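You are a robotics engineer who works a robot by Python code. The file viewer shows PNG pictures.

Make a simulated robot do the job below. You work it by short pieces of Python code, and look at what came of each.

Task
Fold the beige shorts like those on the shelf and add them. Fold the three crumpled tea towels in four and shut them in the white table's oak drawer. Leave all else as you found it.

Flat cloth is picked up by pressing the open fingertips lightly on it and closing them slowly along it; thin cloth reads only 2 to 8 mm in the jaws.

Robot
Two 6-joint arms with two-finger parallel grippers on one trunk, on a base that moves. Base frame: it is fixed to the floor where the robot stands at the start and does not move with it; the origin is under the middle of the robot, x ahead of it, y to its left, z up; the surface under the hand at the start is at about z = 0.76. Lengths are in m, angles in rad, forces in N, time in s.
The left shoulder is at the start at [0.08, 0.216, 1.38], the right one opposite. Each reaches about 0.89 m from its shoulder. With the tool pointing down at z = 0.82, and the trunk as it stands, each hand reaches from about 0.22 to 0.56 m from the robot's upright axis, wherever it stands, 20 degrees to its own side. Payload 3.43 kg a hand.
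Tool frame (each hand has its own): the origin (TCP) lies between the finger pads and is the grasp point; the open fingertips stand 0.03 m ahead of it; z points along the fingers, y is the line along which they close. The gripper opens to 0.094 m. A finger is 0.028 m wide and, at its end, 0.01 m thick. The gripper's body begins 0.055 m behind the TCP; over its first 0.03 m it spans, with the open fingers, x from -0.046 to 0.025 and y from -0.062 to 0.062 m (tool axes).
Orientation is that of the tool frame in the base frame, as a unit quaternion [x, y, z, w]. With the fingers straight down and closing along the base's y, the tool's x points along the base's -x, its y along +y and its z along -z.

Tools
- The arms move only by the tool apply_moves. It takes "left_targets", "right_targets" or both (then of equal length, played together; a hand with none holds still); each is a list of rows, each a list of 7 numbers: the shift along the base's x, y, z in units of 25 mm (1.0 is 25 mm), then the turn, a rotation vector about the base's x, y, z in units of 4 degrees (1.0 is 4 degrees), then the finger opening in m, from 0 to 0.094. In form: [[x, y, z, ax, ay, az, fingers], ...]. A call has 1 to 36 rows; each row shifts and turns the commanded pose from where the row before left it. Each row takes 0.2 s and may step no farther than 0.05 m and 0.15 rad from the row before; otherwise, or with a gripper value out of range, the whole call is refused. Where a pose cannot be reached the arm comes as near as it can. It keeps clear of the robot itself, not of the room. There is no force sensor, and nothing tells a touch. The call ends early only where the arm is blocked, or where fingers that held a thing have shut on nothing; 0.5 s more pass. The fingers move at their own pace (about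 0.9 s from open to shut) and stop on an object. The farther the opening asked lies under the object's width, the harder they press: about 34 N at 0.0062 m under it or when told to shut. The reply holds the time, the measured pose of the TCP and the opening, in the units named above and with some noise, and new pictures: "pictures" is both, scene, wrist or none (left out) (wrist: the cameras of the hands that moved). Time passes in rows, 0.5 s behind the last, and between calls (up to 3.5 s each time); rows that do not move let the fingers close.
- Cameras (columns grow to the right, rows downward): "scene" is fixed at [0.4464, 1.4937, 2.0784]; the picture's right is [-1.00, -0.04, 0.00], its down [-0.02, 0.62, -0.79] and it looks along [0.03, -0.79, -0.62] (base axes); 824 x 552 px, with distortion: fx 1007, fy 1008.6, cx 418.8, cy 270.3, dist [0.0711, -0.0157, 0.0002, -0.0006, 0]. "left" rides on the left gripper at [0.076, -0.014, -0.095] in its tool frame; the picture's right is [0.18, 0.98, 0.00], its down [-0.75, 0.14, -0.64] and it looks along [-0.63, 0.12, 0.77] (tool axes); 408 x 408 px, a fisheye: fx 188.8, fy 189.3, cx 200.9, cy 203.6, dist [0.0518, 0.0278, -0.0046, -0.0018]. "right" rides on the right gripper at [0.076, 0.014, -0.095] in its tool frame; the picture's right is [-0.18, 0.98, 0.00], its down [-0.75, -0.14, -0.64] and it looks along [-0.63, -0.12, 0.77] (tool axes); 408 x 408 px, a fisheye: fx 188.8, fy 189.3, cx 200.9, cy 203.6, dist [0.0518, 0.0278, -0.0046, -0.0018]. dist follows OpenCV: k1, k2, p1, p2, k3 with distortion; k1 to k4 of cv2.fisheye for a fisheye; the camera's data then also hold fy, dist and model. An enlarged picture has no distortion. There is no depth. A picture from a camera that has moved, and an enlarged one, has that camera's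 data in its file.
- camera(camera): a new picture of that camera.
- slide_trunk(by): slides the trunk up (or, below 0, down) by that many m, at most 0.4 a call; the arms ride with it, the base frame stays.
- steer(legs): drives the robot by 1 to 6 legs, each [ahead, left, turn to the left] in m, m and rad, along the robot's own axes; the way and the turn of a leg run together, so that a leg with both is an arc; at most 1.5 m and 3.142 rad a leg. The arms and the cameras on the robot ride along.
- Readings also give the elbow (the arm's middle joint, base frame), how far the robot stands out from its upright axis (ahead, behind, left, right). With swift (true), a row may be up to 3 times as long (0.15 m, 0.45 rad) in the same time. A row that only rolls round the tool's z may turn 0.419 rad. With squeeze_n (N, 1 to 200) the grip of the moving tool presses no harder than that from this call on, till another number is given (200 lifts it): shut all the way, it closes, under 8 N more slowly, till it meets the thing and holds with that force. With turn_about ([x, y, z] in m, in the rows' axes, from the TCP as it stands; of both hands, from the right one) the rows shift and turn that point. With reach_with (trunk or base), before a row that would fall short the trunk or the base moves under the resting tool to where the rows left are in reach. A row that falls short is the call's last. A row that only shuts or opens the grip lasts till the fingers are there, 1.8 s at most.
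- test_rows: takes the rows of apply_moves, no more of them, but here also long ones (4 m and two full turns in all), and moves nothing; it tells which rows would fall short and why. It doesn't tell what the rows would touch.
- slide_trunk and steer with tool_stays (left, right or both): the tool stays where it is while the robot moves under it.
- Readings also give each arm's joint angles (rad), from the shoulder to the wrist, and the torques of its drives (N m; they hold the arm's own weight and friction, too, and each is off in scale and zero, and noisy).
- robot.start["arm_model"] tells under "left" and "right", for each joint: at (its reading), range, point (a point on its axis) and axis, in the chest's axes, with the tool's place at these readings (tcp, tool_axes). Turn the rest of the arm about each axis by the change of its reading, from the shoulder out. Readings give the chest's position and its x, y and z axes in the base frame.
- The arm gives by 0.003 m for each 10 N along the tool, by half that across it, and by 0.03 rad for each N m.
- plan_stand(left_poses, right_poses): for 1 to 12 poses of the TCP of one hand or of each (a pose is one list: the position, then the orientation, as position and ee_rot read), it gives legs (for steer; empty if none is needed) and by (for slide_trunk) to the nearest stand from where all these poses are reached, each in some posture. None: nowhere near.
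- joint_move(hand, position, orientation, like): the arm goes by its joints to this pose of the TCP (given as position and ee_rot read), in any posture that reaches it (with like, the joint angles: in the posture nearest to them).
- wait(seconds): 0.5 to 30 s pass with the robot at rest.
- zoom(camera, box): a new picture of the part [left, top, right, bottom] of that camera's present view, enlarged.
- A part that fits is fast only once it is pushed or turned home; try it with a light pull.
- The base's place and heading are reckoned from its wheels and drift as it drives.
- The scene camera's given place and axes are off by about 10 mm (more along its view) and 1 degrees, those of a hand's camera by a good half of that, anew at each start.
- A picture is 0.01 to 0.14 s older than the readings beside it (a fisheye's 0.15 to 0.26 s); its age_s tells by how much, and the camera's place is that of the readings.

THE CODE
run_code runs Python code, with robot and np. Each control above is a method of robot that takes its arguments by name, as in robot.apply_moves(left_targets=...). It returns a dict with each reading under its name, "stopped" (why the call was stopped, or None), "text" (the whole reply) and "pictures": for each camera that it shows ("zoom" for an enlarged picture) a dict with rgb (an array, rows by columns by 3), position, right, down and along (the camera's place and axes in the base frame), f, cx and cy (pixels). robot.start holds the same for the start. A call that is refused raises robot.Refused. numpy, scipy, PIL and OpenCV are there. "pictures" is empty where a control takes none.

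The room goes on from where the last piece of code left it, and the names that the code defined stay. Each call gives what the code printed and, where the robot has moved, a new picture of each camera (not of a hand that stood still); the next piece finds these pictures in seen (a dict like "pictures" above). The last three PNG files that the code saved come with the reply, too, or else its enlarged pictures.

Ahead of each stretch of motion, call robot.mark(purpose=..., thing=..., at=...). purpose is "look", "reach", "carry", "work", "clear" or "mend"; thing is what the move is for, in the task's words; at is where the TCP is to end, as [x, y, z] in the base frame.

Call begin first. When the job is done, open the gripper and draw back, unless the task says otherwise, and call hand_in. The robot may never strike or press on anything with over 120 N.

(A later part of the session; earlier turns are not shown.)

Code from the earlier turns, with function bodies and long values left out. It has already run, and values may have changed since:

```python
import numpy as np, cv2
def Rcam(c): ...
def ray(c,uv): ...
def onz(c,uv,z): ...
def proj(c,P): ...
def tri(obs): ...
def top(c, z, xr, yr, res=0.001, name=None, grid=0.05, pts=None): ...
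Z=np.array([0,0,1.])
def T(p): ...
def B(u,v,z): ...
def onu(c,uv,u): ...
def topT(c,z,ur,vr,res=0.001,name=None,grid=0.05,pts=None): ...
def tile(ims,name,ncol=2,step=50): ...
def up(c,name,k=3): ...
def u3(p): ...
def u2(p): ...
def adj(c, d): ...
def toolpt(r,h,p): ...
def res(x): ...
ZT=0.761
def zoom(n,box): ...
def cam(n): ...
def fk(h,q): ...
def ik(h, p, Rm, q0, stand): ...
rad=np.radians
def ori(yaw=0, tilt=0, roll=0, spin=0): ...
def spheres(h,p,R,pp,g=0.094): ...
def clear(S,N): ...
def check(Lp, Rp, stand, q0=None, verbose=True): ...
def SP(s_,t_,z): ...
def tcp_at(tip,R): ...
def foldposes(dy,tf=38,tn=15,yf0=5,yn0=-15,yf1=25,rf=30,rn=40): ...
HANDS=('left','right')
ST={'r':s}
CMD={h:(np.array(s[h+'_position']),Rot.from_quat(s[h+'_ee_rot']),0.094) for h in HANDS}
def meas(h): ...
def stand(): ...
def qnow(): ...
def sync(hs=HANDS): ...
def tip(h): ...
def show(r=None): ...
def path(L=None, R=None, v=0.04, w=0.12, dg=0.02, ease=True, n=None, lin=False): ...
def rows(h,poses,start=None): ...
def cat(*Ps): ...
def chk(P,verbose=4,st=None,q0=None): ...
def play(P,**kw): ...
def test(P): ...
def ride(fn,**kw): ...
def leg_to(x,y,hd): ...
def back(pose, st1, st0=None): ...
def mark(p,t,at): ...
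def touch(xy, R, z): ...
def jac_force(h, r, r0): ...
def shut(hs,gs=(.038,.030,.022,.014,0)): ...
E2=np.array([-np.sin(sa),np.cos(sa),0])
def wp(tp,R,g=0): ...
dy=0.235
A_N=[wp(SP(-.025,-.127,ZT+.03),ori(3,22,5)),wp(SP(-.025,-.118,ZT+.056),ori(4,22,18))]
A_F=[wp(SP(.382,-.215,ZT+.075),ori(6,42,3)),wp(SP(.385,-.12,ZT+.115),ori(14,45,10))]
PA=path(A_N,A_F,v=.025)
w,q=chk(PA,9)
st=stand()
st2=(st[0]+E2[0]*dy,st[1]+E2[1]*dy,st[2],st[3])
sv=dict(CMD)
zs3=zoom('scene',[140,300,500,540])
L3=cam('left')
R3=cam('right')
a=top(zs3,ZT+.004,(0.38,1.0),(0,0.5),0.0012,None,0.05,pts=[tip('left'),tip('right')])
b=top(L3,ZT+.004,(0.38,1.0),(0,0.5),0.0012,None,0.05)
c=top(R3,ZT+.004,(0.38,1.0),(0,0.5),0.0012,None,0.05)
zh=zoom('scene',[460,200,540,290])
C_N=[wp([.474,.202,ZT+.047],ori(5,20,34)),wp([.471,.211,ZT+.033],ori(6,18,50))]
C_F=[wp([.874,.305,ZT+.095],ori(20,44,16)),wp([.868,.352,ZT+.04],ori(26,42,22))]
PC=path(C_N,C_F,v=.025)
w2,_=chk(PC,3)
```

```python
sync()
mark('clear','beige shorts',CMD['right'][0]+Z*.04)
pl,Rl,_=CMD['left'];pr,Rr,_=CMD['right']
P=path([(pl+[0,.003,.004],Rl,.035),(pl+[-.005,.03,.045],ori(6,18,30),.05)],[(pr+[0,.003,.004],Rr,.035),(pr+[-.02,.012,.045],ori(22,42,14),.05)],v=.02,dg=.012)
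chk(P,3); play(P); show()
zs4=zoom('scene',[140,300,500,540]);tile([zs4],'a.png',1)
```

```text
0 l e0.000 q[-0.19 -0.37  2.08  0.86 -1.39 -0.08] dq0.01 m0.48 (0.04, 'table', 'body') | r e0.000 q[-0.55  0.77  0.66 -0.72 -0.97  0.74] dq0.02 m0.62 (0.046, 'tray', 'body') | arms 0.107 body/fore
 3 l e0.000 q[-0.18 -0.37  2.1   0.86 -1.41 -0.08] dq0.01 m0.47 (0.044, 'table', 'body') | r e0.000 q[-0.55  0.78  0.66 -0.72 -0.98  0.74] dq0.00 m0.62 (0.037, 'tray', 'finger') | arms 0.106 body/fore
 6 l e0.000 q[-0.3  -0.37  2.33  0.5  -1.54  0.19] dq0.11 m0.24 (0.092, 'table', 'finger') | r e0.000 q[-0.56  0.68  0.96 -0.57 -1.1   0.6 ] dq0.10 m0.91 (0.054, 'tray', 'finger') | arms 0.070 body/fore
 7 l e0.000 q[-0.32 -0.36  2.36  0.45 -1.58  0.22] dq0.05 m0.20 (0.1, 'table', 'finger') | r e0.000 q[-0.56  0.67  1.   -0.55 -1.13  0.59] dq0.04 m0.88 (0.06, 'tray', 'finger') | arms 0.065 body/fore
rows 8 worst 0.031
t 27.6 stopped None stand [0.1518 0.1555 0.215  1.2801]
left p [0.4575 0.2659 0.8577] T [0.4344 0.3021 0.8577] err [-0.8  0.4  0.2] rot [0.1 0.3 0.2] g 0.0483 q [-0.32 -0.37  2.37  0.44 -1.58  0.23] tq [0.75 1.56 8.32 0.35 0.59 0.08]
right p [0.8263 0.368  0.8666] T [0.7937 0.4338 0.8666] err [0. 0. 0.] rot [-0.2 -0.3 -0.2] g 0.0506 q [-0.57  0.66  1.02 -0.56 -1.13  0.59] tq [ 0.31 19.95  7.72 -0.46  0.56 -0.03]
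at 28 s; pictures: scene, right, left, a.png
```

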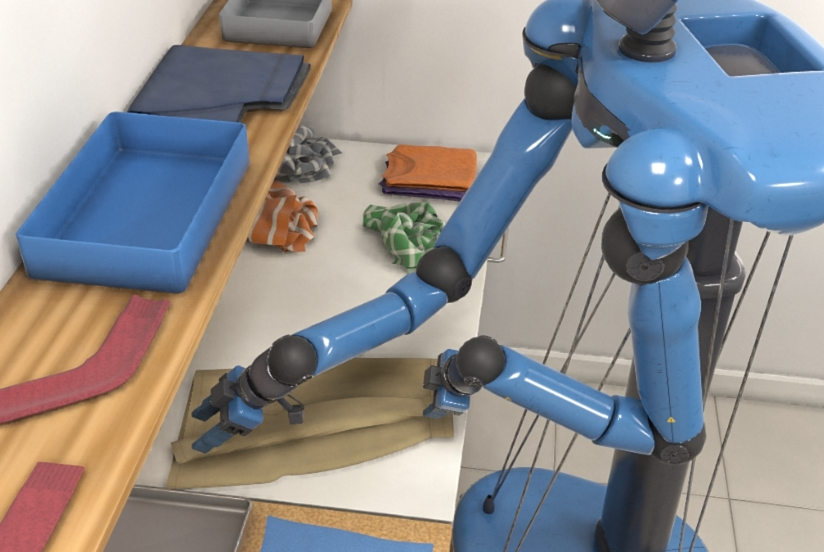

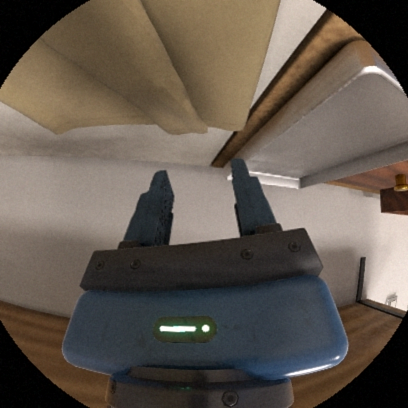

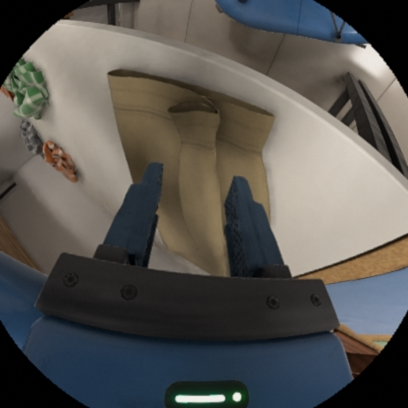

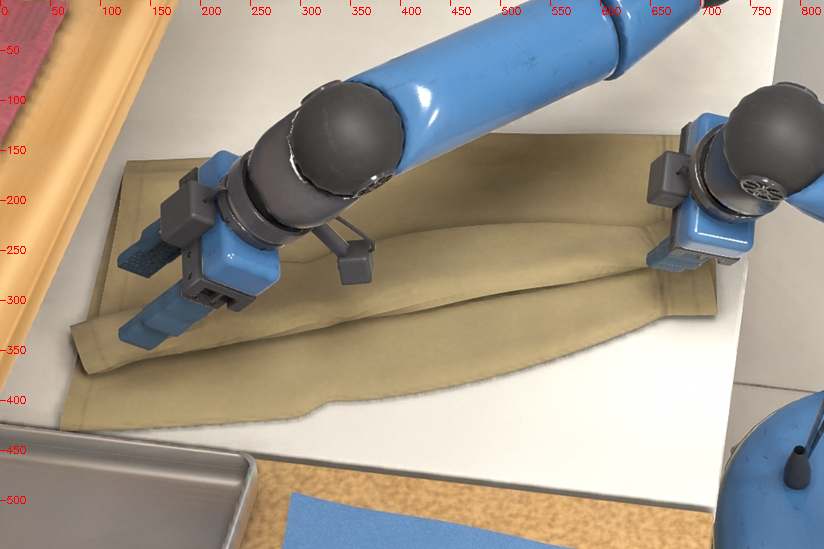

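```python
L4=cam('left'); R4=cam('right')
a=top(zs4,ZT+.012,(0.38,1.0),(0,0.5),0.001,None,0.05)
b=top(L4,ZT+.012,(0.38,1.0),(0,0.5),0.001,None,0.05)
tile([a,b],'a.png',2,0)
a=zoom('left',[90,55,290,200]);b=zoom('right',[40,0,290,160]);tile([a,b],'b.png',2,0)
```

```text
at 28 s; pictures: a.png, b.png
```

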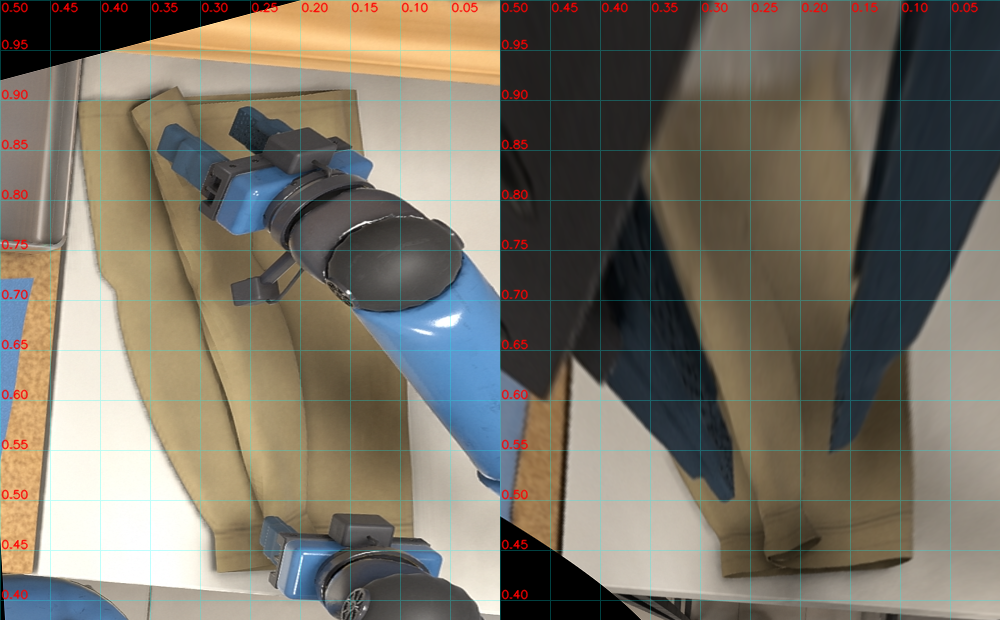

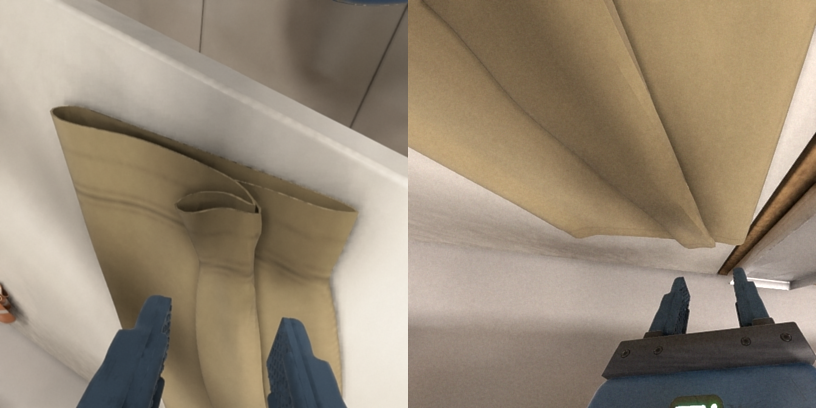

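```python
Rrake=ori(14,0,0,-90); Rr2=ori(4,0,-18,90)
rk0=np.array([.665,.178,ZT+.0085]); dirk=np.array([-np.sin(rad(12)),np.cos(rad(12)),0])
Lw=[wp([.52,.25,ZT+.085],ori(8,12,15,-30),.07),wp([.63,.2,ZT+.06],ori(14,2,2,-80),.085),wp(rk0+Z*.012,Rrake,.085),wp(rk0,Rrake,.085)]
Rw=[wp([.79,.17,ZT+.085],ori(14,25,0,30),.05),wp([.73,.035,ZT+.075],ori(6,4,-15,80),.05),wp([.72,.025,ZT+.065],Rr2,.05),wp([.72,.025,ZT+.065],Rr2,.05)]
P=path(Lw,Rw,v=[.04,.04,.03,.008]); w,_=chk(P,2); test(P)
```

```text
0 l e0.000 q[-0.33 -0.34  2.36  0.43 -1.61  0.21] dq0.03 m0.20 (0.103, 'table', 'finger') | r e0.000 q[-0.54  0.62  1.11 -0.5  -1.17  0.49] dq0.10 m0.84 (0.07, 'tray', 'finger') | arms 0.064 body/fore
 2 l e0.000 q[-0.39 -0.24  2.35  0.33 -1.74  0.13] dq0.07 m0.22 (0.114, 'table', 'finger') | r e0.000 q[-0.41  0.45  1.45 -0.29 -1.34  0.11] dq0.19 m0.67 (0.072, 'shelf', 'fore') | arms 0.078 body/fore
 4 l e0.000 q[-0.46 -0.12  2.29  0.22 -1.85  0.01] dq0.06 m0.16 (0.124, 'table', 'finger') | r e0.000 q[-0.26  0.36  1.64 -0.13 -1.51 -0.23] dq0.16 m0.49 (0.053, 'shelf', 'fore') | arms 0.101 body/fore
 6 l e0.000 q[-0.5  -0.01  2.19  0.16 -1.93 -0.17] dq0.11 m0.08 (0.127, 'table', 'finger') | r e0.000 q[-0.13  0.31  1.74  0.01 -1.65 -0.53] dq0.16 m0.36 (0.039, 'shelf', 'fore') | arms 0.122 body/fore
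 8 l e0.000 q[-0.53  0.12  2.03  0.12 -1.98 -0.37] dq0.10 m0.03 (0.125, 'table', 'finger') | r e0.000 q[ 0.02  0.28  1.79  0.16 -1.77 -0.85] dq0.15 m0.24 (0.03, 'shelf', 'fore') | arms 0.141 body/body
10 l e0.000 q[-0.57  0.26  1.83  0.07 -1.98 -0.58] dq0.11 m0.02 (0.118, 'table', 'finger') | r e0.000 q[ 0.13  0.29  1.79  0.25 -1.89 -1.13] dq0.14 m0.12 (0.02, 'shelf', 'fore') | arms 0.136 body/body
12 l e0.000 q[-0.6   0.39  1.59  0.01 -1.94 -0.78] dq0.12 m0.07 (0.104, 'table', 'finger') | r e0.000 q[ 0.2   0.31  1.74  0.3  -2.   -1.38] dq0.11 m0.01 (0.014, 'shelf', 'fore') | arms 0.122 body/body
14 l e0.000 q[-0.62  0.5   1.3   0.   -1.79 -0.92] dq0.11 m0.21 (0.066, 'table', 'finger') | r e0.004 q[ 0.24  0.31  1.7   0.35 -2.01 -1.51] dq0.05 m0.00 (0.022, 'shelf', 'fore') | arms 0.104 body/body
16 l e0.000 q[-0.62  0.49  1.27  0.   -1.77 -0.92] dq0.01 m0.24 (0.056, 'table', 'finger') | r e0.004 q[ 0.24  0.31  1.7   0.35 -2.01 -1.51] dq0.00 m0.00 (0.022, 'shelf', 'fore') | arms 0.107 body/finger
rows 17 worst -0.012
every row is in reach
at 28 s; pictures: scene
```

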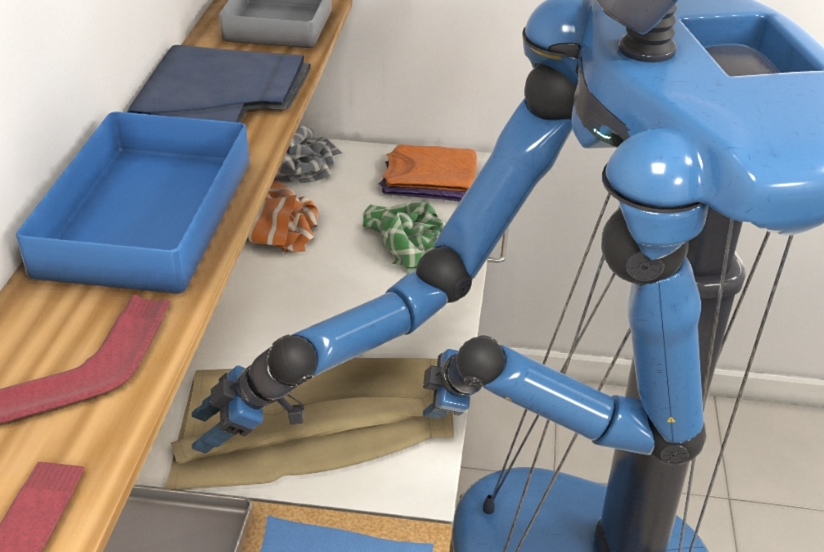

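```python
Rr2=ori(4,12,-10,90)
Lw=[wp([.52,.25,ZT+.075],ori(8,14,15,-30),.07),wp([.63,.2,ZT+.05],ori(14,4,2,-80),.085),wp(rk0+Z*.012,Rrake,.085),wp(rk0,Rrake,.085),wp(rk0+dirk*.06,Rrake,.085)]
Rw=[wp([.79,.17,ZT+.07],ori(14,28,0,30),.05),wp([.72,.04,ZT+.055],ori(6,14,-8,80),.05),wp([.71,.03,ZT+.045],Rr2,.05),wp([.71,.03,ZT+.045],Rr2,.05),wp([.71,.03,ZT+.045],Rr2,.05)]
P=path(Lw,Rw,v=[.04,.04,.03,.01,.02]); w,_=chk(P,4)
if w>0.01:
    mark('mend','beige shorts',Lw[-1][0]); play(P); show()
    zs4=zoom('scene',[140,300,500,540]);tile([zs4],'a.png',1)
```

```text
0 l e0.000 q[-0.33 -0.34  2.36  0.43 -1.6   0.21] dq0.03 m0.21 (0.102, 'table', 'finger') | r e0.000 q[-0.54  0.61  1.11 -0.5  -1.16  0.5 ] dq0.10 m0.85 (0.068, 'tray', 'finger') | arms 0.064 body/fore
 4 l e0.000 q[-0.46 -0.16  2.29  0.21 -1.78  0.  ] dq0.06 m0.23 (0.114, 'table', 'finger') | r e0.000 q[-0.27  0.33  1.63 -0.15 -1.43 -0.2 ] dq0.16 m0.58 (0.071, 'shelf', 'fore') | arms 0.100 body/fore
 8 l e0.000 q[-0.53  0.08  2.06  0.1  -1.92 -0.36] dq0.10 m0.09 (0.117, 'table', 'finger') | r e0.000 q[-0.04  0.21  1.83  0.06 -1.63 -0.81] dq0.15 m0.38 (0.066, 'shelf', 'fore') | arms 0.130 body/fore
12 l e0.000 q[-0.61  0.34  1.64 -0.01 -1.91 -0.76] dq0.12 m0.10 (0.095, 'table', 'finger') | r e0.000 q[ 0.11  0.16  1.89  0.14 -1.8  -1.36] dq0.13 m0.21 (0.066, 'shelf', 'fore') | arms 0.095 body/body
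16 l e0.000 q[-0.61  0.48  1.29  0.   -1.77 -0.93] dq0.02 m0.23 (0.056, 'table', 'finger') | r e0.000 q[ 0.15  0.14  1.88  0.18 -1.81 -1.54] dq0.00 m0.20 (0.073, 'shelf', 'fore') | arms 0.079 body/body
19 l e0.000 q[-0.52  0.4   1.43 -0.   -1.82 -1.02] dq0.03 m0.18 (0.056, 'table', 'finger') | r e0.000 q[ 0.15  0.14  1.88  0.18 -1.81 -1.54] dq0.00 m0.20 (0.073, 'shelf', 'fore') | arms 0.132 body/body
rows 20 worst 0.011
t 32.5 stopped None stand [0.1518 0.1555 0.215  1.2801]
left p [0.6521 0.2368 0.7991] T [0.6308 0.2889 0.7991] err [-0.4  0.1 -0.4] rot [-0.1 -0.1  0.1] g 0.0844 q [-0.52  0.39  1.44  0.   -1.83 -1.02] tq [ 0.56 11.64  8.33 -0.11 -0.06  0.07]
right p [0.7041 0.0241 0.8349] T [0.6998 0.0811 0.8349] err [-0.1 -0.3  0. ] rot [ 0.4 -0.2 -0. ] g 0.0506 q [ 0.16  0.13  1.89  0.19 -1.81 -1.54] tq [ 0.17 10.94  7.28  0.29  0.29 -0.08]
at 33 s; pictures: scene, right, left, a.png
```

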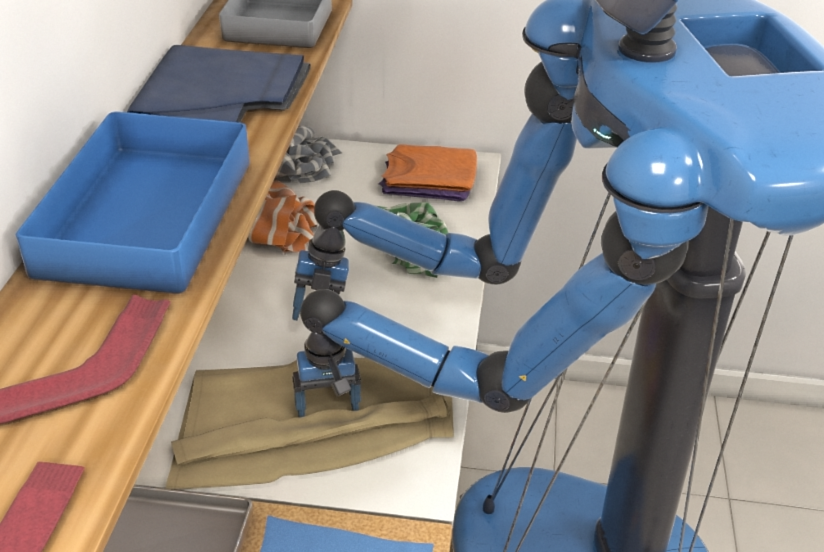

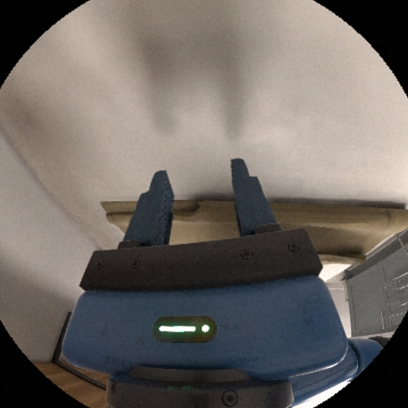

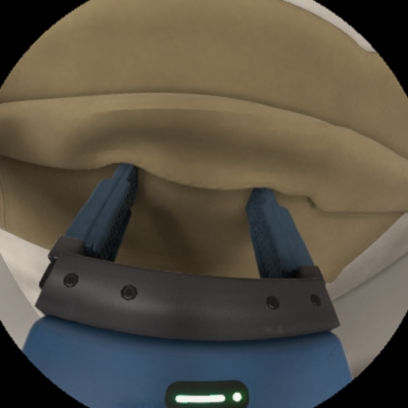

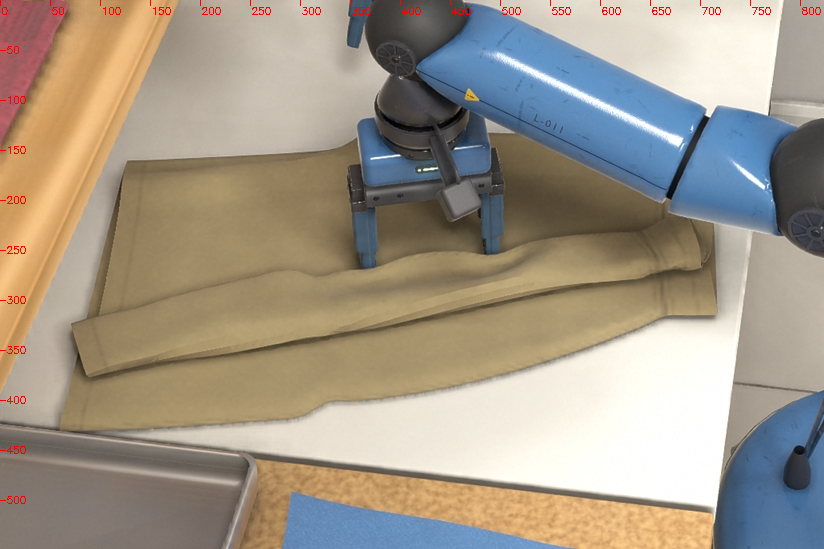

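```python
Lw=[wp(rk0+dirk*.15+Z*.001,Rrake,.085)]
P=path(Lw,None,v=.022); mark('mend','beige shorts',Lw[-1][0]); play(P); show()
zs4=zoom('scene',[140,300,500,540]);tile([zs4],'a.png',1)
```

```text
t 34.1 stopped None stand [0.1518 0.1555 0.215  1.2801]
left p [0.6335 0.3246 0.8001] T [0.6051 0.3749 0.8001] err [-0.3 -0.1 -0.4] rot [-0.1 -0.2 -0. ] g 0.0844 q [-0.34  0.28  1.6   0.   -1.88 -1.19] tq [ 0.56 10.56  8.   -0.16  0.05  0.07]
right p [0.704  0.0241 0.8349] T [0.6997 0.0811 0.8349] err [-0.2 -0.3  0. ] rot [ 0.4 -0.2 -0. ] g 0.0506 q [ 0.16  0.13  1.89  0.19 -1.81 -1.54] tq [ 0.15 10.92  7.32  0.28  0.31 -0.1 ]
at 34 s; pictures: scene, left, a.png
```

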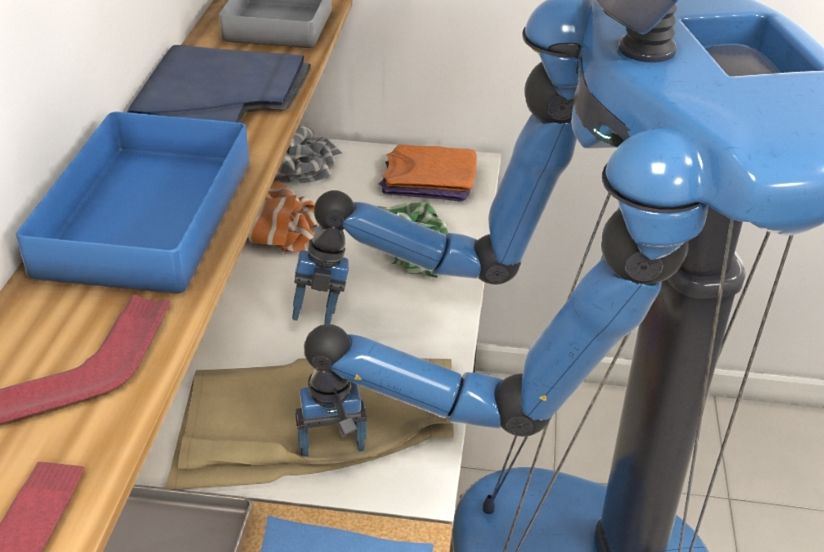

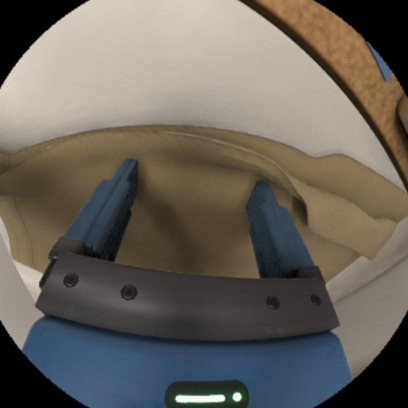

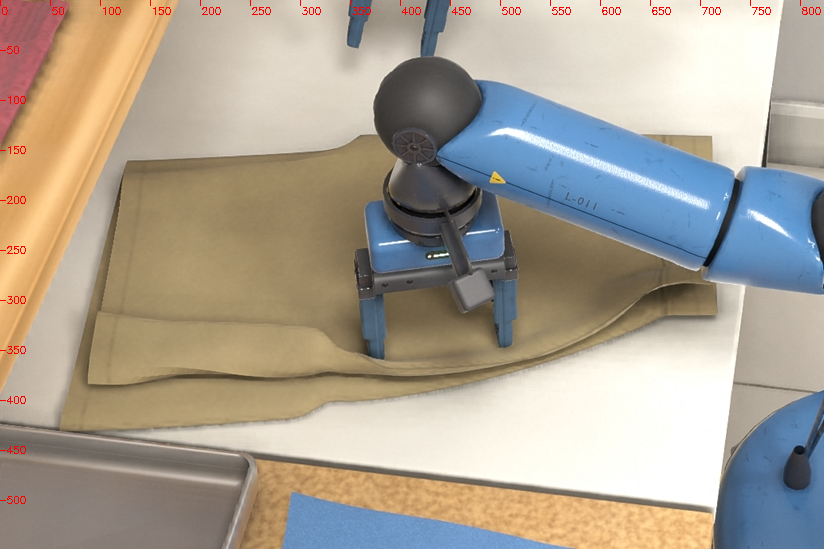

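```python
L4=cam('left')
a=top(zs4,ZT+.012,(0.38,1.0),(0.05,0.5),0.001,None,0.05)
b=top(L4,ZT+.012,(0.38,1.0),(0.05,0.5),0.001,None,0.05)
tile([a,b],'a.png',2,0)
a=zoom('left',[0,100,160,260]);b=zoom('left',[240,120,408,280]);tile([a,b],'b.png',2,0)
```

```text
at 34 s; pictures: a.png, b.png
```

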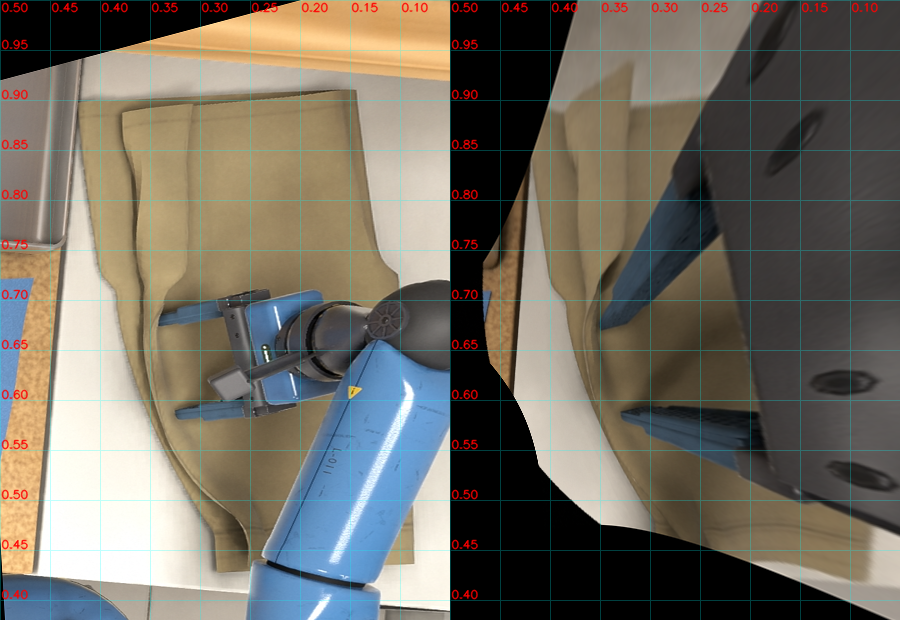

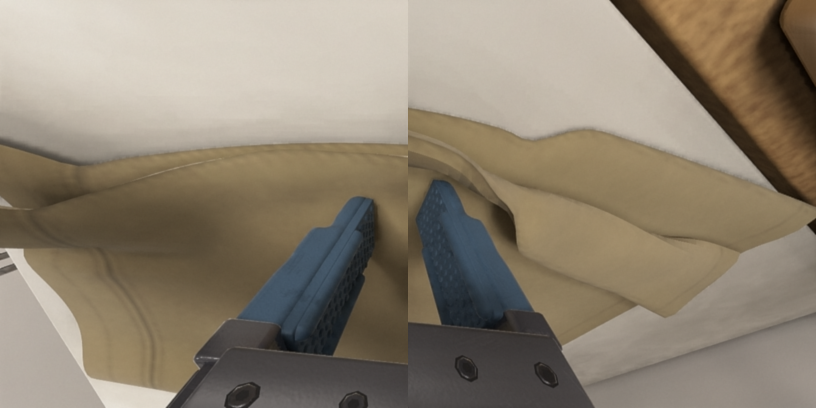

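```python
Rk2=ori(20,0,0,-90); Rk3=ori(5,0,0,-90)
Lw=[wp([.592,.338,ZT+.009],Rk2,.085),wp([.60,.35,ZT+.035],Rk2,.085),wp([.72,.30,ZT+.045],Rk3,.085),wp([.792,.27,ZT+.022],Rk3,.085),wp([.792,.275,ZT+.0085],Rk3,.085)]
P=path(Lw,None,v=[.02,.025,.04,.035,.012]); w,_=chk(P,3); test(P)
if w>0:
    mark('mend','beige shorts',Lw[-1][0]); play(P); show()
    zs4=zoom('scene',[140,300,500,540]);tile([zs4],'a.png',1)
```

```text
0 l e0.000 q[-0.34  0.26  1.64 -0.   -1.9  -1.18] dq0.04 m0.11 (0.057, 'table', 'finger') | r e0.000 q[ 0.15  0.14  1.88  0.18 -1.81 -1.54] dq0.01 m0.20 (0.073, 'shelf', 'fore') | arms 0.224 body/body
 3 l e0.000 q[-0.3   0.2   1.78 -0.   -1.99 -1.14] dq0.06 m0.02 (0.079, 'table', 'finger') | r e0.000 q[ 0.15  0.14  1.88  0.18 -1.81 -1.54] dq0.00 m0.20 (0.073, 'shelf', 'fore') | arms 0.250 body/body
 6 l e0.000 q[-0.36  0.5   1.38 -0.   -1.88 -1.29] dq0.20 m0.13 (0.063, 'shelf', 'fore') | r e0.000 q[ 0.15  0.14  1.88  0.18 -1.81 -1.54] dq0.00 m0.20 (0.073, 'shelf', 'fore') | arms 0.200 body/body
 9 l e0.000 q[-0.4   0.89  0.59 -0.   -1.49 -1.3 ] dq0.28 m0.52 (0.044, 'shelf', 'fore') | r e0.000 q[ 0.15  0.14  1.88  0.18 -1.81 -1.54] dq0.00 m0.20 (0.073, 'shelf', 'fore') | arms 0.187 body/body
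11 l e0.000 q[-0.39  0.91  0.51 -0.   -1.42 -1.31] dq0.02 m0.48 (0.054, 'shelf', 'fore') | r e0.000 q[ 0.15  0.14  1.88  0.18 -1.81 -1.54] dq0.00 m0.20 (0.073, 'shelf', 'fore') | arms 0.193 body/body
rows 12 worst 0.003
every row is in reach
t 36.9 stopped None stand [0.1518 0.1555 0.215  1.2801]
left p [0.7918 0.2746 0.7998] T [0.7669 0.3379 0.7998] err [-0.2 -0.4  0.3] rot [ 0.2 -0.1 -0.1] g 0.0844 q [-0.39  0.88  0.57 -0.   -1.45 -1.3 ] tq [ 0.89 16.49  7.71 -0.15  0.01  0.06]
right p [0.7042 0.024  0.8347] T [0.6999 0.081  0.8347] err [-0.  -0.4 -0.2] rot [ 0.4 -0.2 -0. ] g 0.0506 q [ 0.16  0.13  1.89  0.19 -1.81 -1.54] tq [ 0.25 11.25  7.18  0.29  0.28 -0.07]
at 37 s; pictures: scene, left, a.png
```

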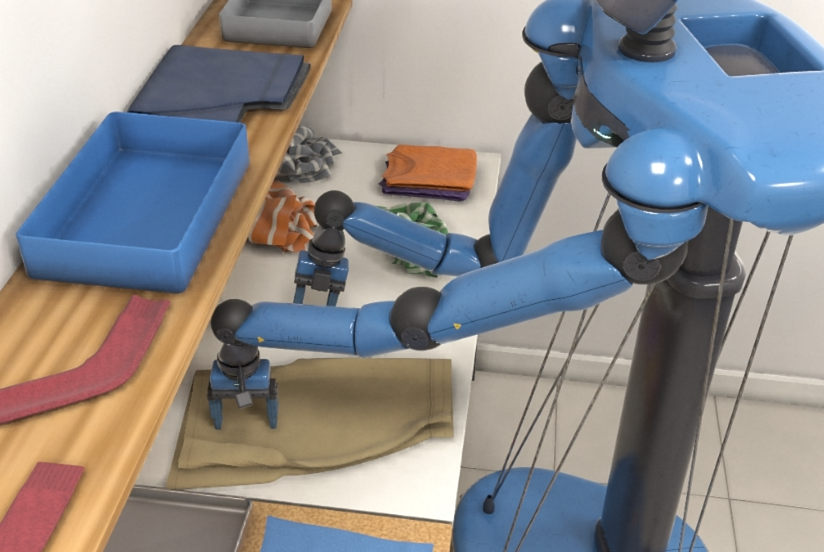

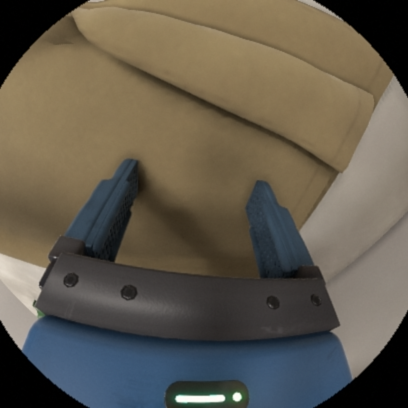

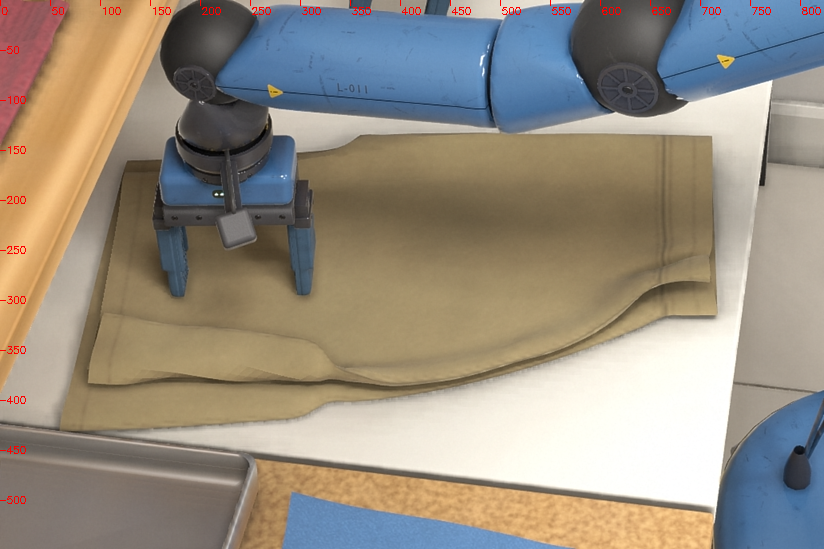

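```python
Lw=[wp([.79,.36,ZT+.0085],Rk3,.085),wp([.786,.408,ZT+.011],Rk3,.085)]
P=path(Lw,None,v=.022); mark('mend','beige shorts',Lw[-1][0]); play(P); show()
zs4=zoom('scene',[140,300,500,540]);tile([zs4],'a.png',1)
```

```text
t 39.0 stopped None stand [0.1518 0.1555 0.215  1.2801]
left p [0.7853 0.4075 0.8019] T [0.7497 0.4698 0.8019] err [-0.7 -0.5 -0.1] rot [ 0.3 -0.1 -0.1] g 0.0844 q [-0.18  0.78  0.77 -0.   -1.55 -1.52] tq [ 1.02 16.16  8.43 -0.18 -0.01  0.07]
right p [0.7041 0.0241 0.8348] T [0.6998 0.0811 0.8348] err [-0.1 -0.3 -0.1] rot [ 0.4 -0.2 -0. ] g 0.0506 q [ 0.16  0.13  1.89  0.19 -1.81 -1.54] tq [-0.08 10.9   7.4   0.26  0.25 -0.06]
at 39 s; pictures: scene, left, a.png
```

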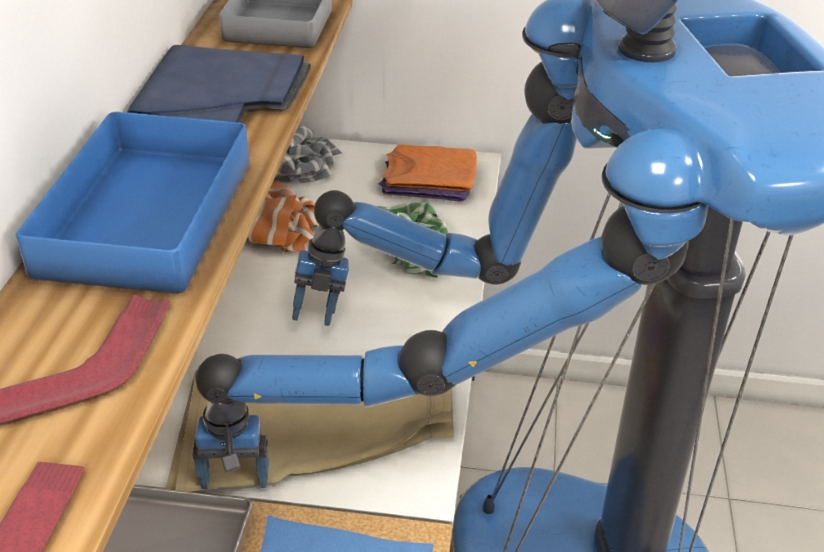

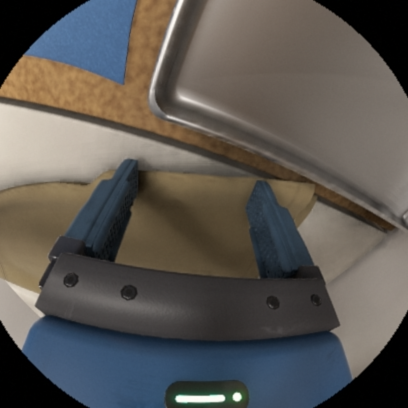

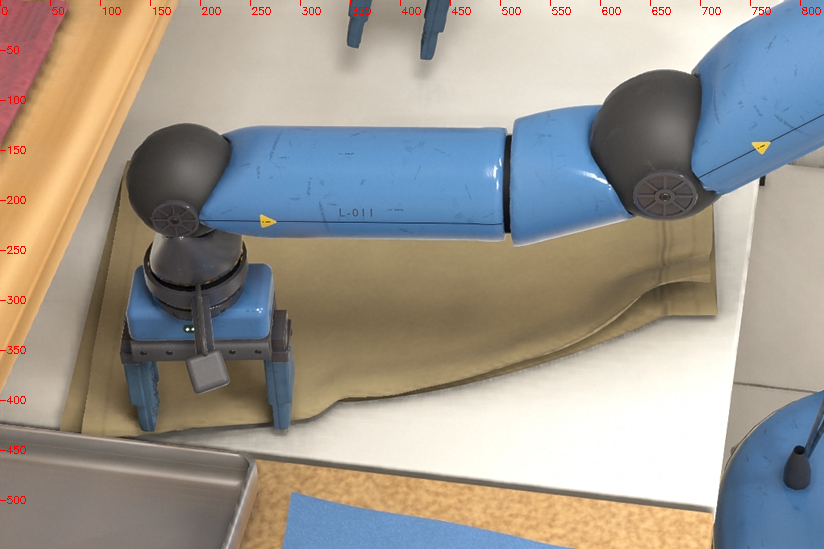

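```python
RL=ori(3.4,0,0,-90); RR=ori(3.4,0,0,90)
gl=np.array([.697,.360,.7635]); gr=np.array([.710,.128,.7635])
Lw=[wp([.775,.405,ZT+.035],RL,.08),wp([.705,.365,ZT+.04],RL,.052),wp(gl+Z*.013,RL,.052),wp(gl,RL,.052)]
Rw=[wp([.71,.06,ZT+.045],ori(4,9,-7,90),.052),wp([.71,.12,ZT+.04],RR,.052),wp(gr+Z*.013,RR,.052),wp(gr,RR,.052)]
P=path(Lw,Rw,v=[.03,.035,.025,.007]); w,_=chk(P,3)
r1=ST['r']
if w>0.005:
    mark('reach','beige shorts',Lw[-1][0]); play(P); show()
    zs4=zoom('scene',[140,300,500,540]);tile([zs4],'a.png',1)
```

```text
0 l e0.000 q[-0.17  0.78  0.81 -0.   -1.59 -1.53] dq0.04 m0.42 (0.011, 'tray', 'finger') | r e0.000 q[ 0.11  0.16  1.87  0.15 -1.83 -1.5 ] dq0.04 m0.18 (0.07, 'shelf', 'fore') | arms 0.298 body/body
 3 l e0.000 q[-0.25  0.51  1.34 -0.   -1.85 -1.48] dq0.17 m0.15 (0.06, 'tray', 'finger') | r e0.000 q[-0.12  0.32  1.64  0.01 -1.95 -1.29] dq0.10 m0.06 (0.048, 'shelf', 'fore') | arms 0.148 body/body
 6 l e0.000 q[-0.26  0.46  1.31 -0.   -1.77 -1.47] dq0.02 m0.24 (0.051, 'table', 'finger') | r e0.000 q[-0.15  0.32  1.53  0.   -1.85 -1.26] dq0.02 m0.16 (0.051, 'table', 'finger') | arms 0.128 body/body
 7 l e0.000 q[-0.26  0.46  1.3  -0.   -1.77 -1.47] dq0.00 m0.24 (0.05, 'table', 'finger') | r e0.000 q[-0.15  0.32  1.52  0.   -1.85 -1.26] dq0.00 m0.16 (0.05, 'table', 'finger') | arms 0.128 body/body
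rows 8 worst 0.009
t 41.0 stopped None stand [0.1518 0.1554 0.215  1.2803]
left p [0.6963 0.3595 0.795 ] T [0.6649 0.4148 0.795 ] err [-0.7 -0.5  1.5] rot [-0.1 -0.2 -0.1] g 0.0517 q [-0.26  0.45  1.32  0.   -1.77 -1.47] tq [ 0.5  10.37  6.9  -0.02 -0.09  0.1 ]
right p [0.7105 0.1276 0.7969] T [0.6978 0.1848 0.7969] err [ 0.5 -0.4  3.4] rot [0.2 0.1 0.2] g 0.0506 q [-0.15  0.32  1.53  0.   -1.86 -1.27] tq [-0.5  11.33  5.26  0.32  0.23 -0.09]
at 41 s; pictures: scene, right, left, a.png
```

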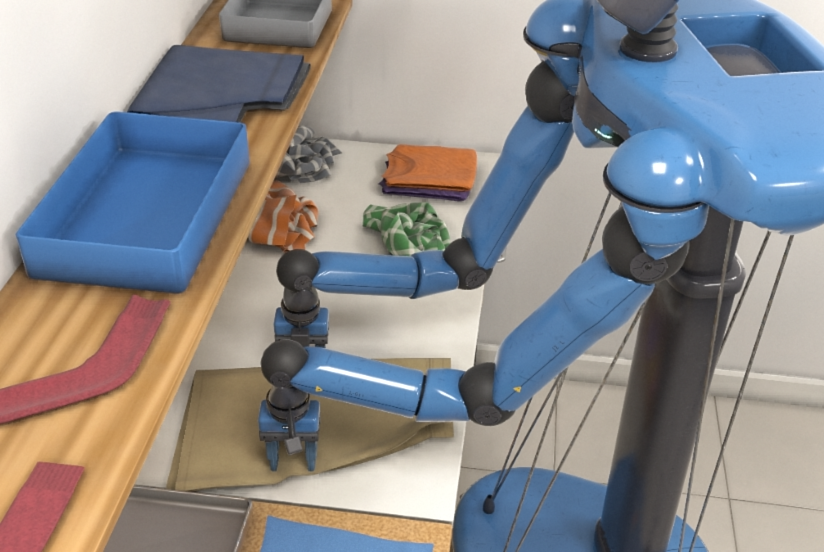

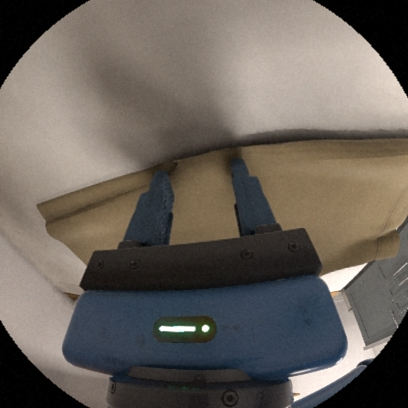

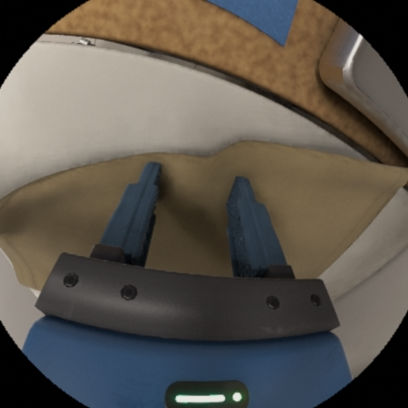

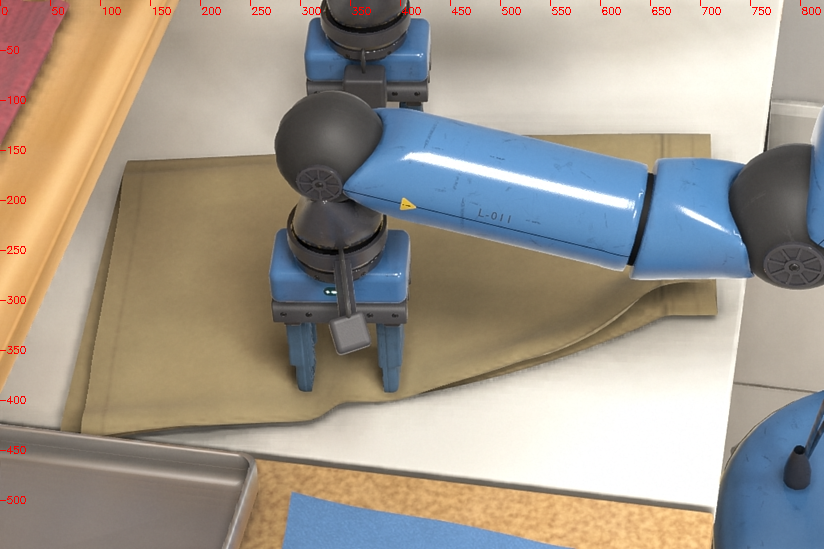

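```python
def pinch(dz,gs=(.043,.034,.025,.016,0)):
    # dz: hand -> further press spread over the first rows
    n=len(gs); P={}
    for h,d in dz.items():
        p,R,g=CMD[h]; f=np.minimum(1,np.arange(1,n+1)/2.)
        P[h]=[(p-Z*(d*f[i]+0.0001*(i+1)),R,gs[i]) for i in range(n)]+[(p-Z*(d+0.0001*n),R,0)]
    return P
mark('work','beige shorts',CMD['left'][0])
play(pinch({'left':.0015,'right':0})); show()
a=zoom('left',[120,110,280,230]);b=zoom('right',[120,110,280,230]);c=zoom('scene',[140,300,500,540])
tile([a,b],'a.png',2,0); tile([c],'b.png',1,0)
```

```text
t 44.6 stopped None stand [0.1518 0.1555 0.215  1.2802]
left p [0.6955 0.3593 0.795 ] T [0.6641 0.4145 0.795 ] err [-1.5 -0.7  3.5] rot [ 0.  -0.2  0. ] g 0.0099 q [-0.26  0.45  1.32  0.   -1.78 -1.46] tq [ 1.58 10.05  5.89 -0.35  0.29  0.08]
right p [0.7103 0.1286 0.7967] T [0.6975 0.1858 0.7967] err [0.3 0.6 3.7] rot [ 0.7 -0.8  0.1] g 0.0053 q [-0.15  0.31  1.55  0.01 -1.84 -1.27] tq [ 0.62  8.95  4.71 -0.04 -0.4  -0.14]
at 45 s; pictures: scene, right, left, a.png, b.png
```

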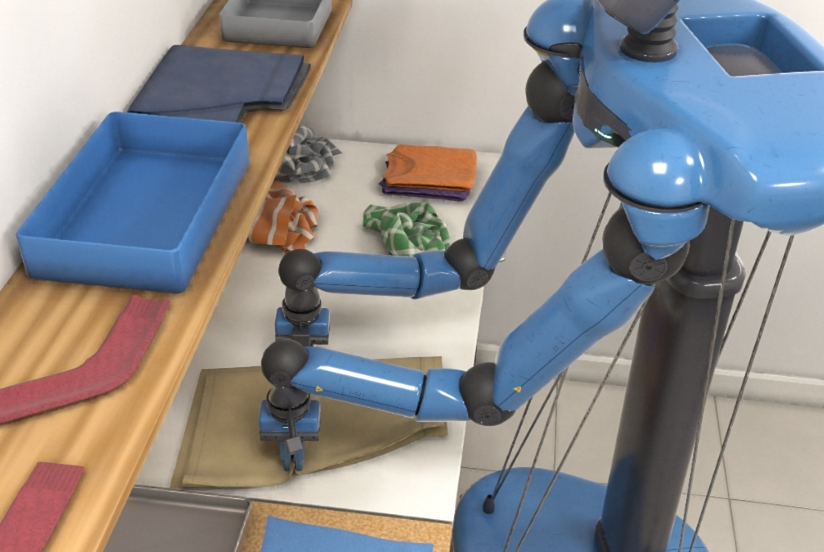

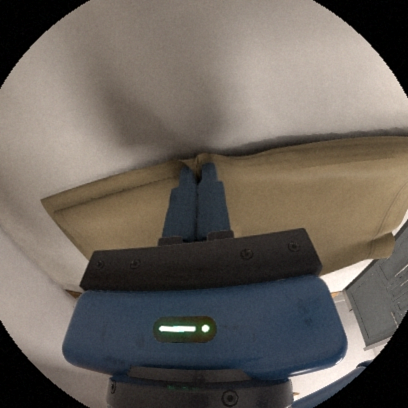

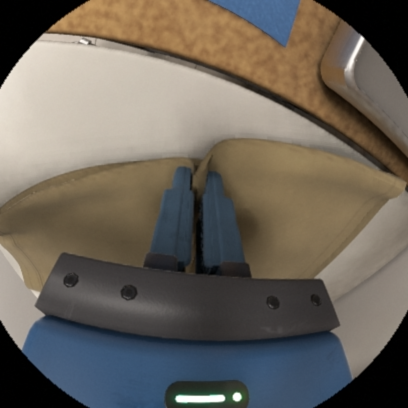

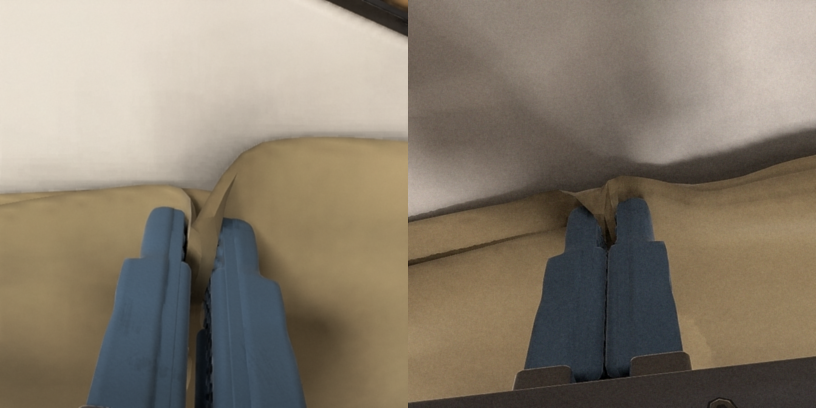

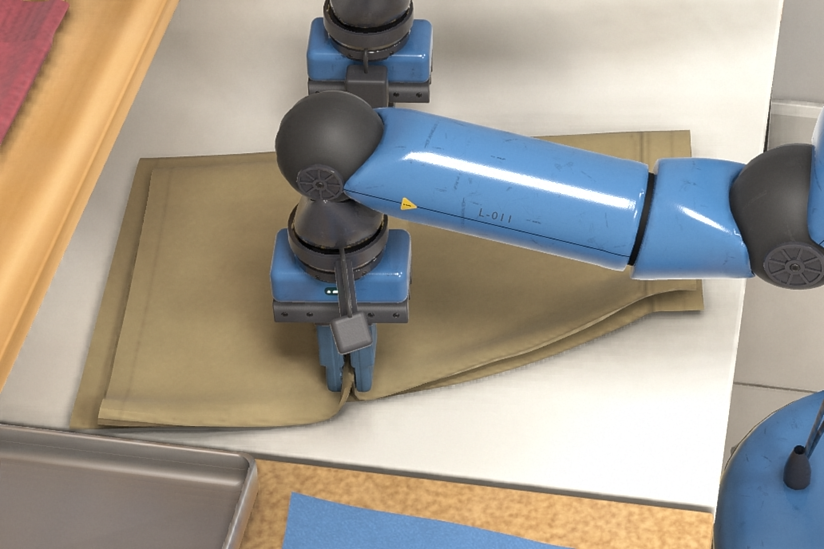

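```python
sync(); tl,tr=tip('left'),tip('right')
d1=np.array([-.012,0,.035]); d2=np.array([-.04,0,.085])
Lw=[wp(tl+d1,ori(3.4,6,0,-90)),wp(tl+d2,ori(3.4,18,0,-90))]
Rw=[wp(tr+d1,ori(3.4,6,0,90)),wp(tr+d2,ori(3.4,18,0,90))]
P=path(Lw,Rw,v=.022); w,_=chk(P,2)
if w>0.005:
    mark('carry','beige shorts',B(1.0,-.16,1.2)); play(P); show()
    a=zoom('left',[80,60,320,260]);b=zoom('right',[80,60,320,260]);c=zoom('scene',[140,300,500,540])
    tile([a,b],'a.png',2,0); tile([c],'b.png',1,0)
```

```text
0 l e0.000 q[-0.26  0.44  1.38 -0.   -1.79 -1.46] dq0.05 m0.22 (0.06, 'table', 'finger') | r e0.000 q[-0.15  0.3   1.59 -0.   -1.85 -1.26] dq0.04 m0.15 (0.062, 'table', 'finger') | arms 0.128 body/body
 2 l e0.000 q[-0.27  0.34  1.63 -0.02 -1.83 -1.46] dq0.14 m0.17 (0.095, 'table', 'finger') | r e0.000 q[-0.19  0.23  1.8  -0.05 -1.9  -1.25] dq0.12 m0.11 (0.078, 'shelf', 'fore') | arms 0.127 body/body
 4 l e0.000 q[-0.28  0.24  1.88 -0.04 -1.83 -1.46] dq0.11 m0.18 (0.127, 'table', 'finger') | r e0.000 q[-0.24  0.14  2.02 -0.11 -1.89 -1.23] dq0.10 m0.12 (0.114, 'table', 'upper') | arms 0.127 body/body
 5 l e0.000 q[-0.29  0.21  1.93 -0.04 -1.83 -1.46] dq0.05 m0.18 (0.134, 'table', 'finger') | r e0.000 q[-0.25  0.12  2.06 -0.13 -1.88 -1.22] dq0.04 m0.12 (0.114, 'table', 'upper') | arms 0.127 body/body
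rows 6 worst 0.017
t 46.3 stopped None stand [0.1518 0.1555 0.215  1.2801]
left p [0.647  0.3586 0.8747] T [0.6158 0.4099 0.8747] err [ 0.7 -0.2 -3.8] rot [0.3 0.1 0.1] g 0.0095 q [-0.29  0.2   1.92 -0.05 -1.82 -1.45] tq [ 1.37  9.47  8.03 -0.19  0.36  0.08]
right p [0.6611 0.1278 0.8769] T [0.6486 0.181  0.8769] err [-0.4 -0.6 -3.3] rot [-0.2  0.7  0. ] g 0.0042 q [-0.25  0.11  2.06 -0.13 -1.89 -1.22] tq [ 1.03 10.89  7.09 -0.12  0.25 -0.14]
at 46 s; pictures: scene, right, left, a.png, b.png
```

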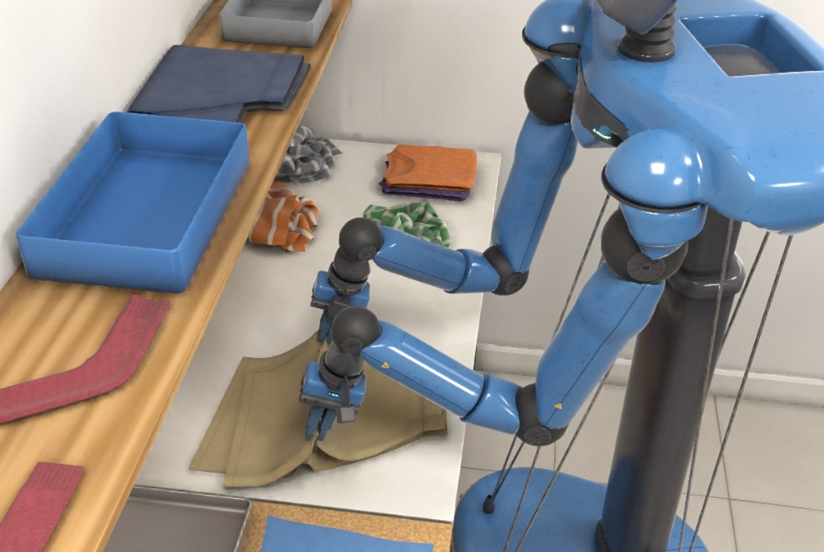

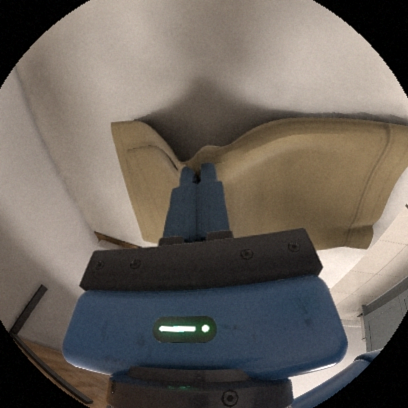

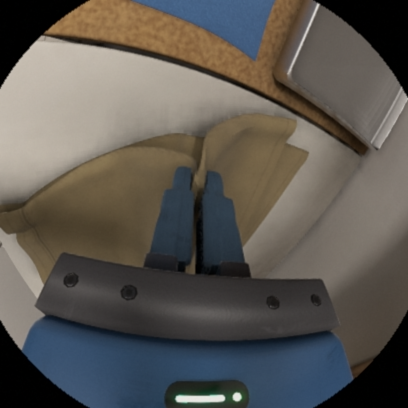

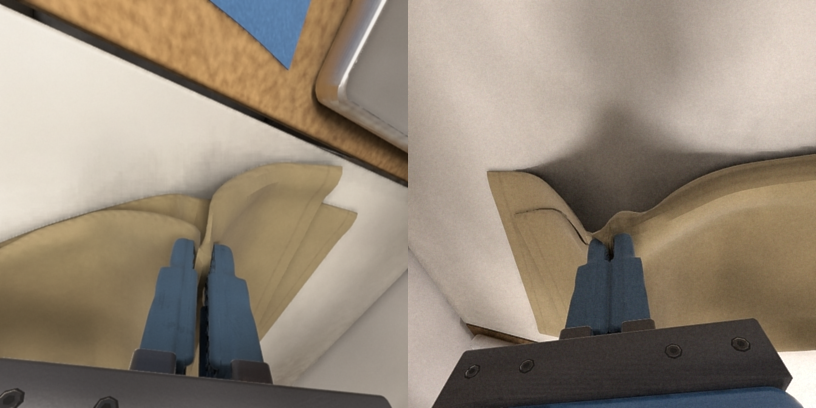

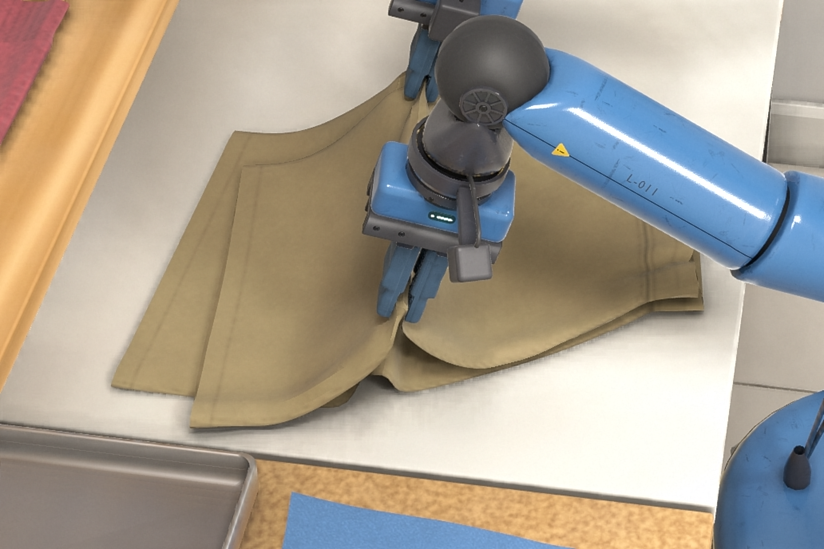

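```python
sync()
c=zoom('scene',[250,400,350,500]); a=zoom('left',[150,110,260,200]); L5=cam('left')
tile([c],'a.png',1); tile([a],'b.png',1)
zs5=zoom('scene',[140,300,500,540])
a1=top(zs5,ZT+.004,(0.38,1.0),(0.05,0.5),0.001,None,0.05)
b1=top(L5,ZT+.004,(0.38,1.0),(0.05,0.5),0.001,None,0.05)
tile([a1,b1],'c.png',2,0); print(tip('left'),tip('right'))
```

```text
[0.6562 0.3593 0.8462] [0.67   0.1282 0.8482]
at 46 s; pictures: a.png, b.png, c.png
```

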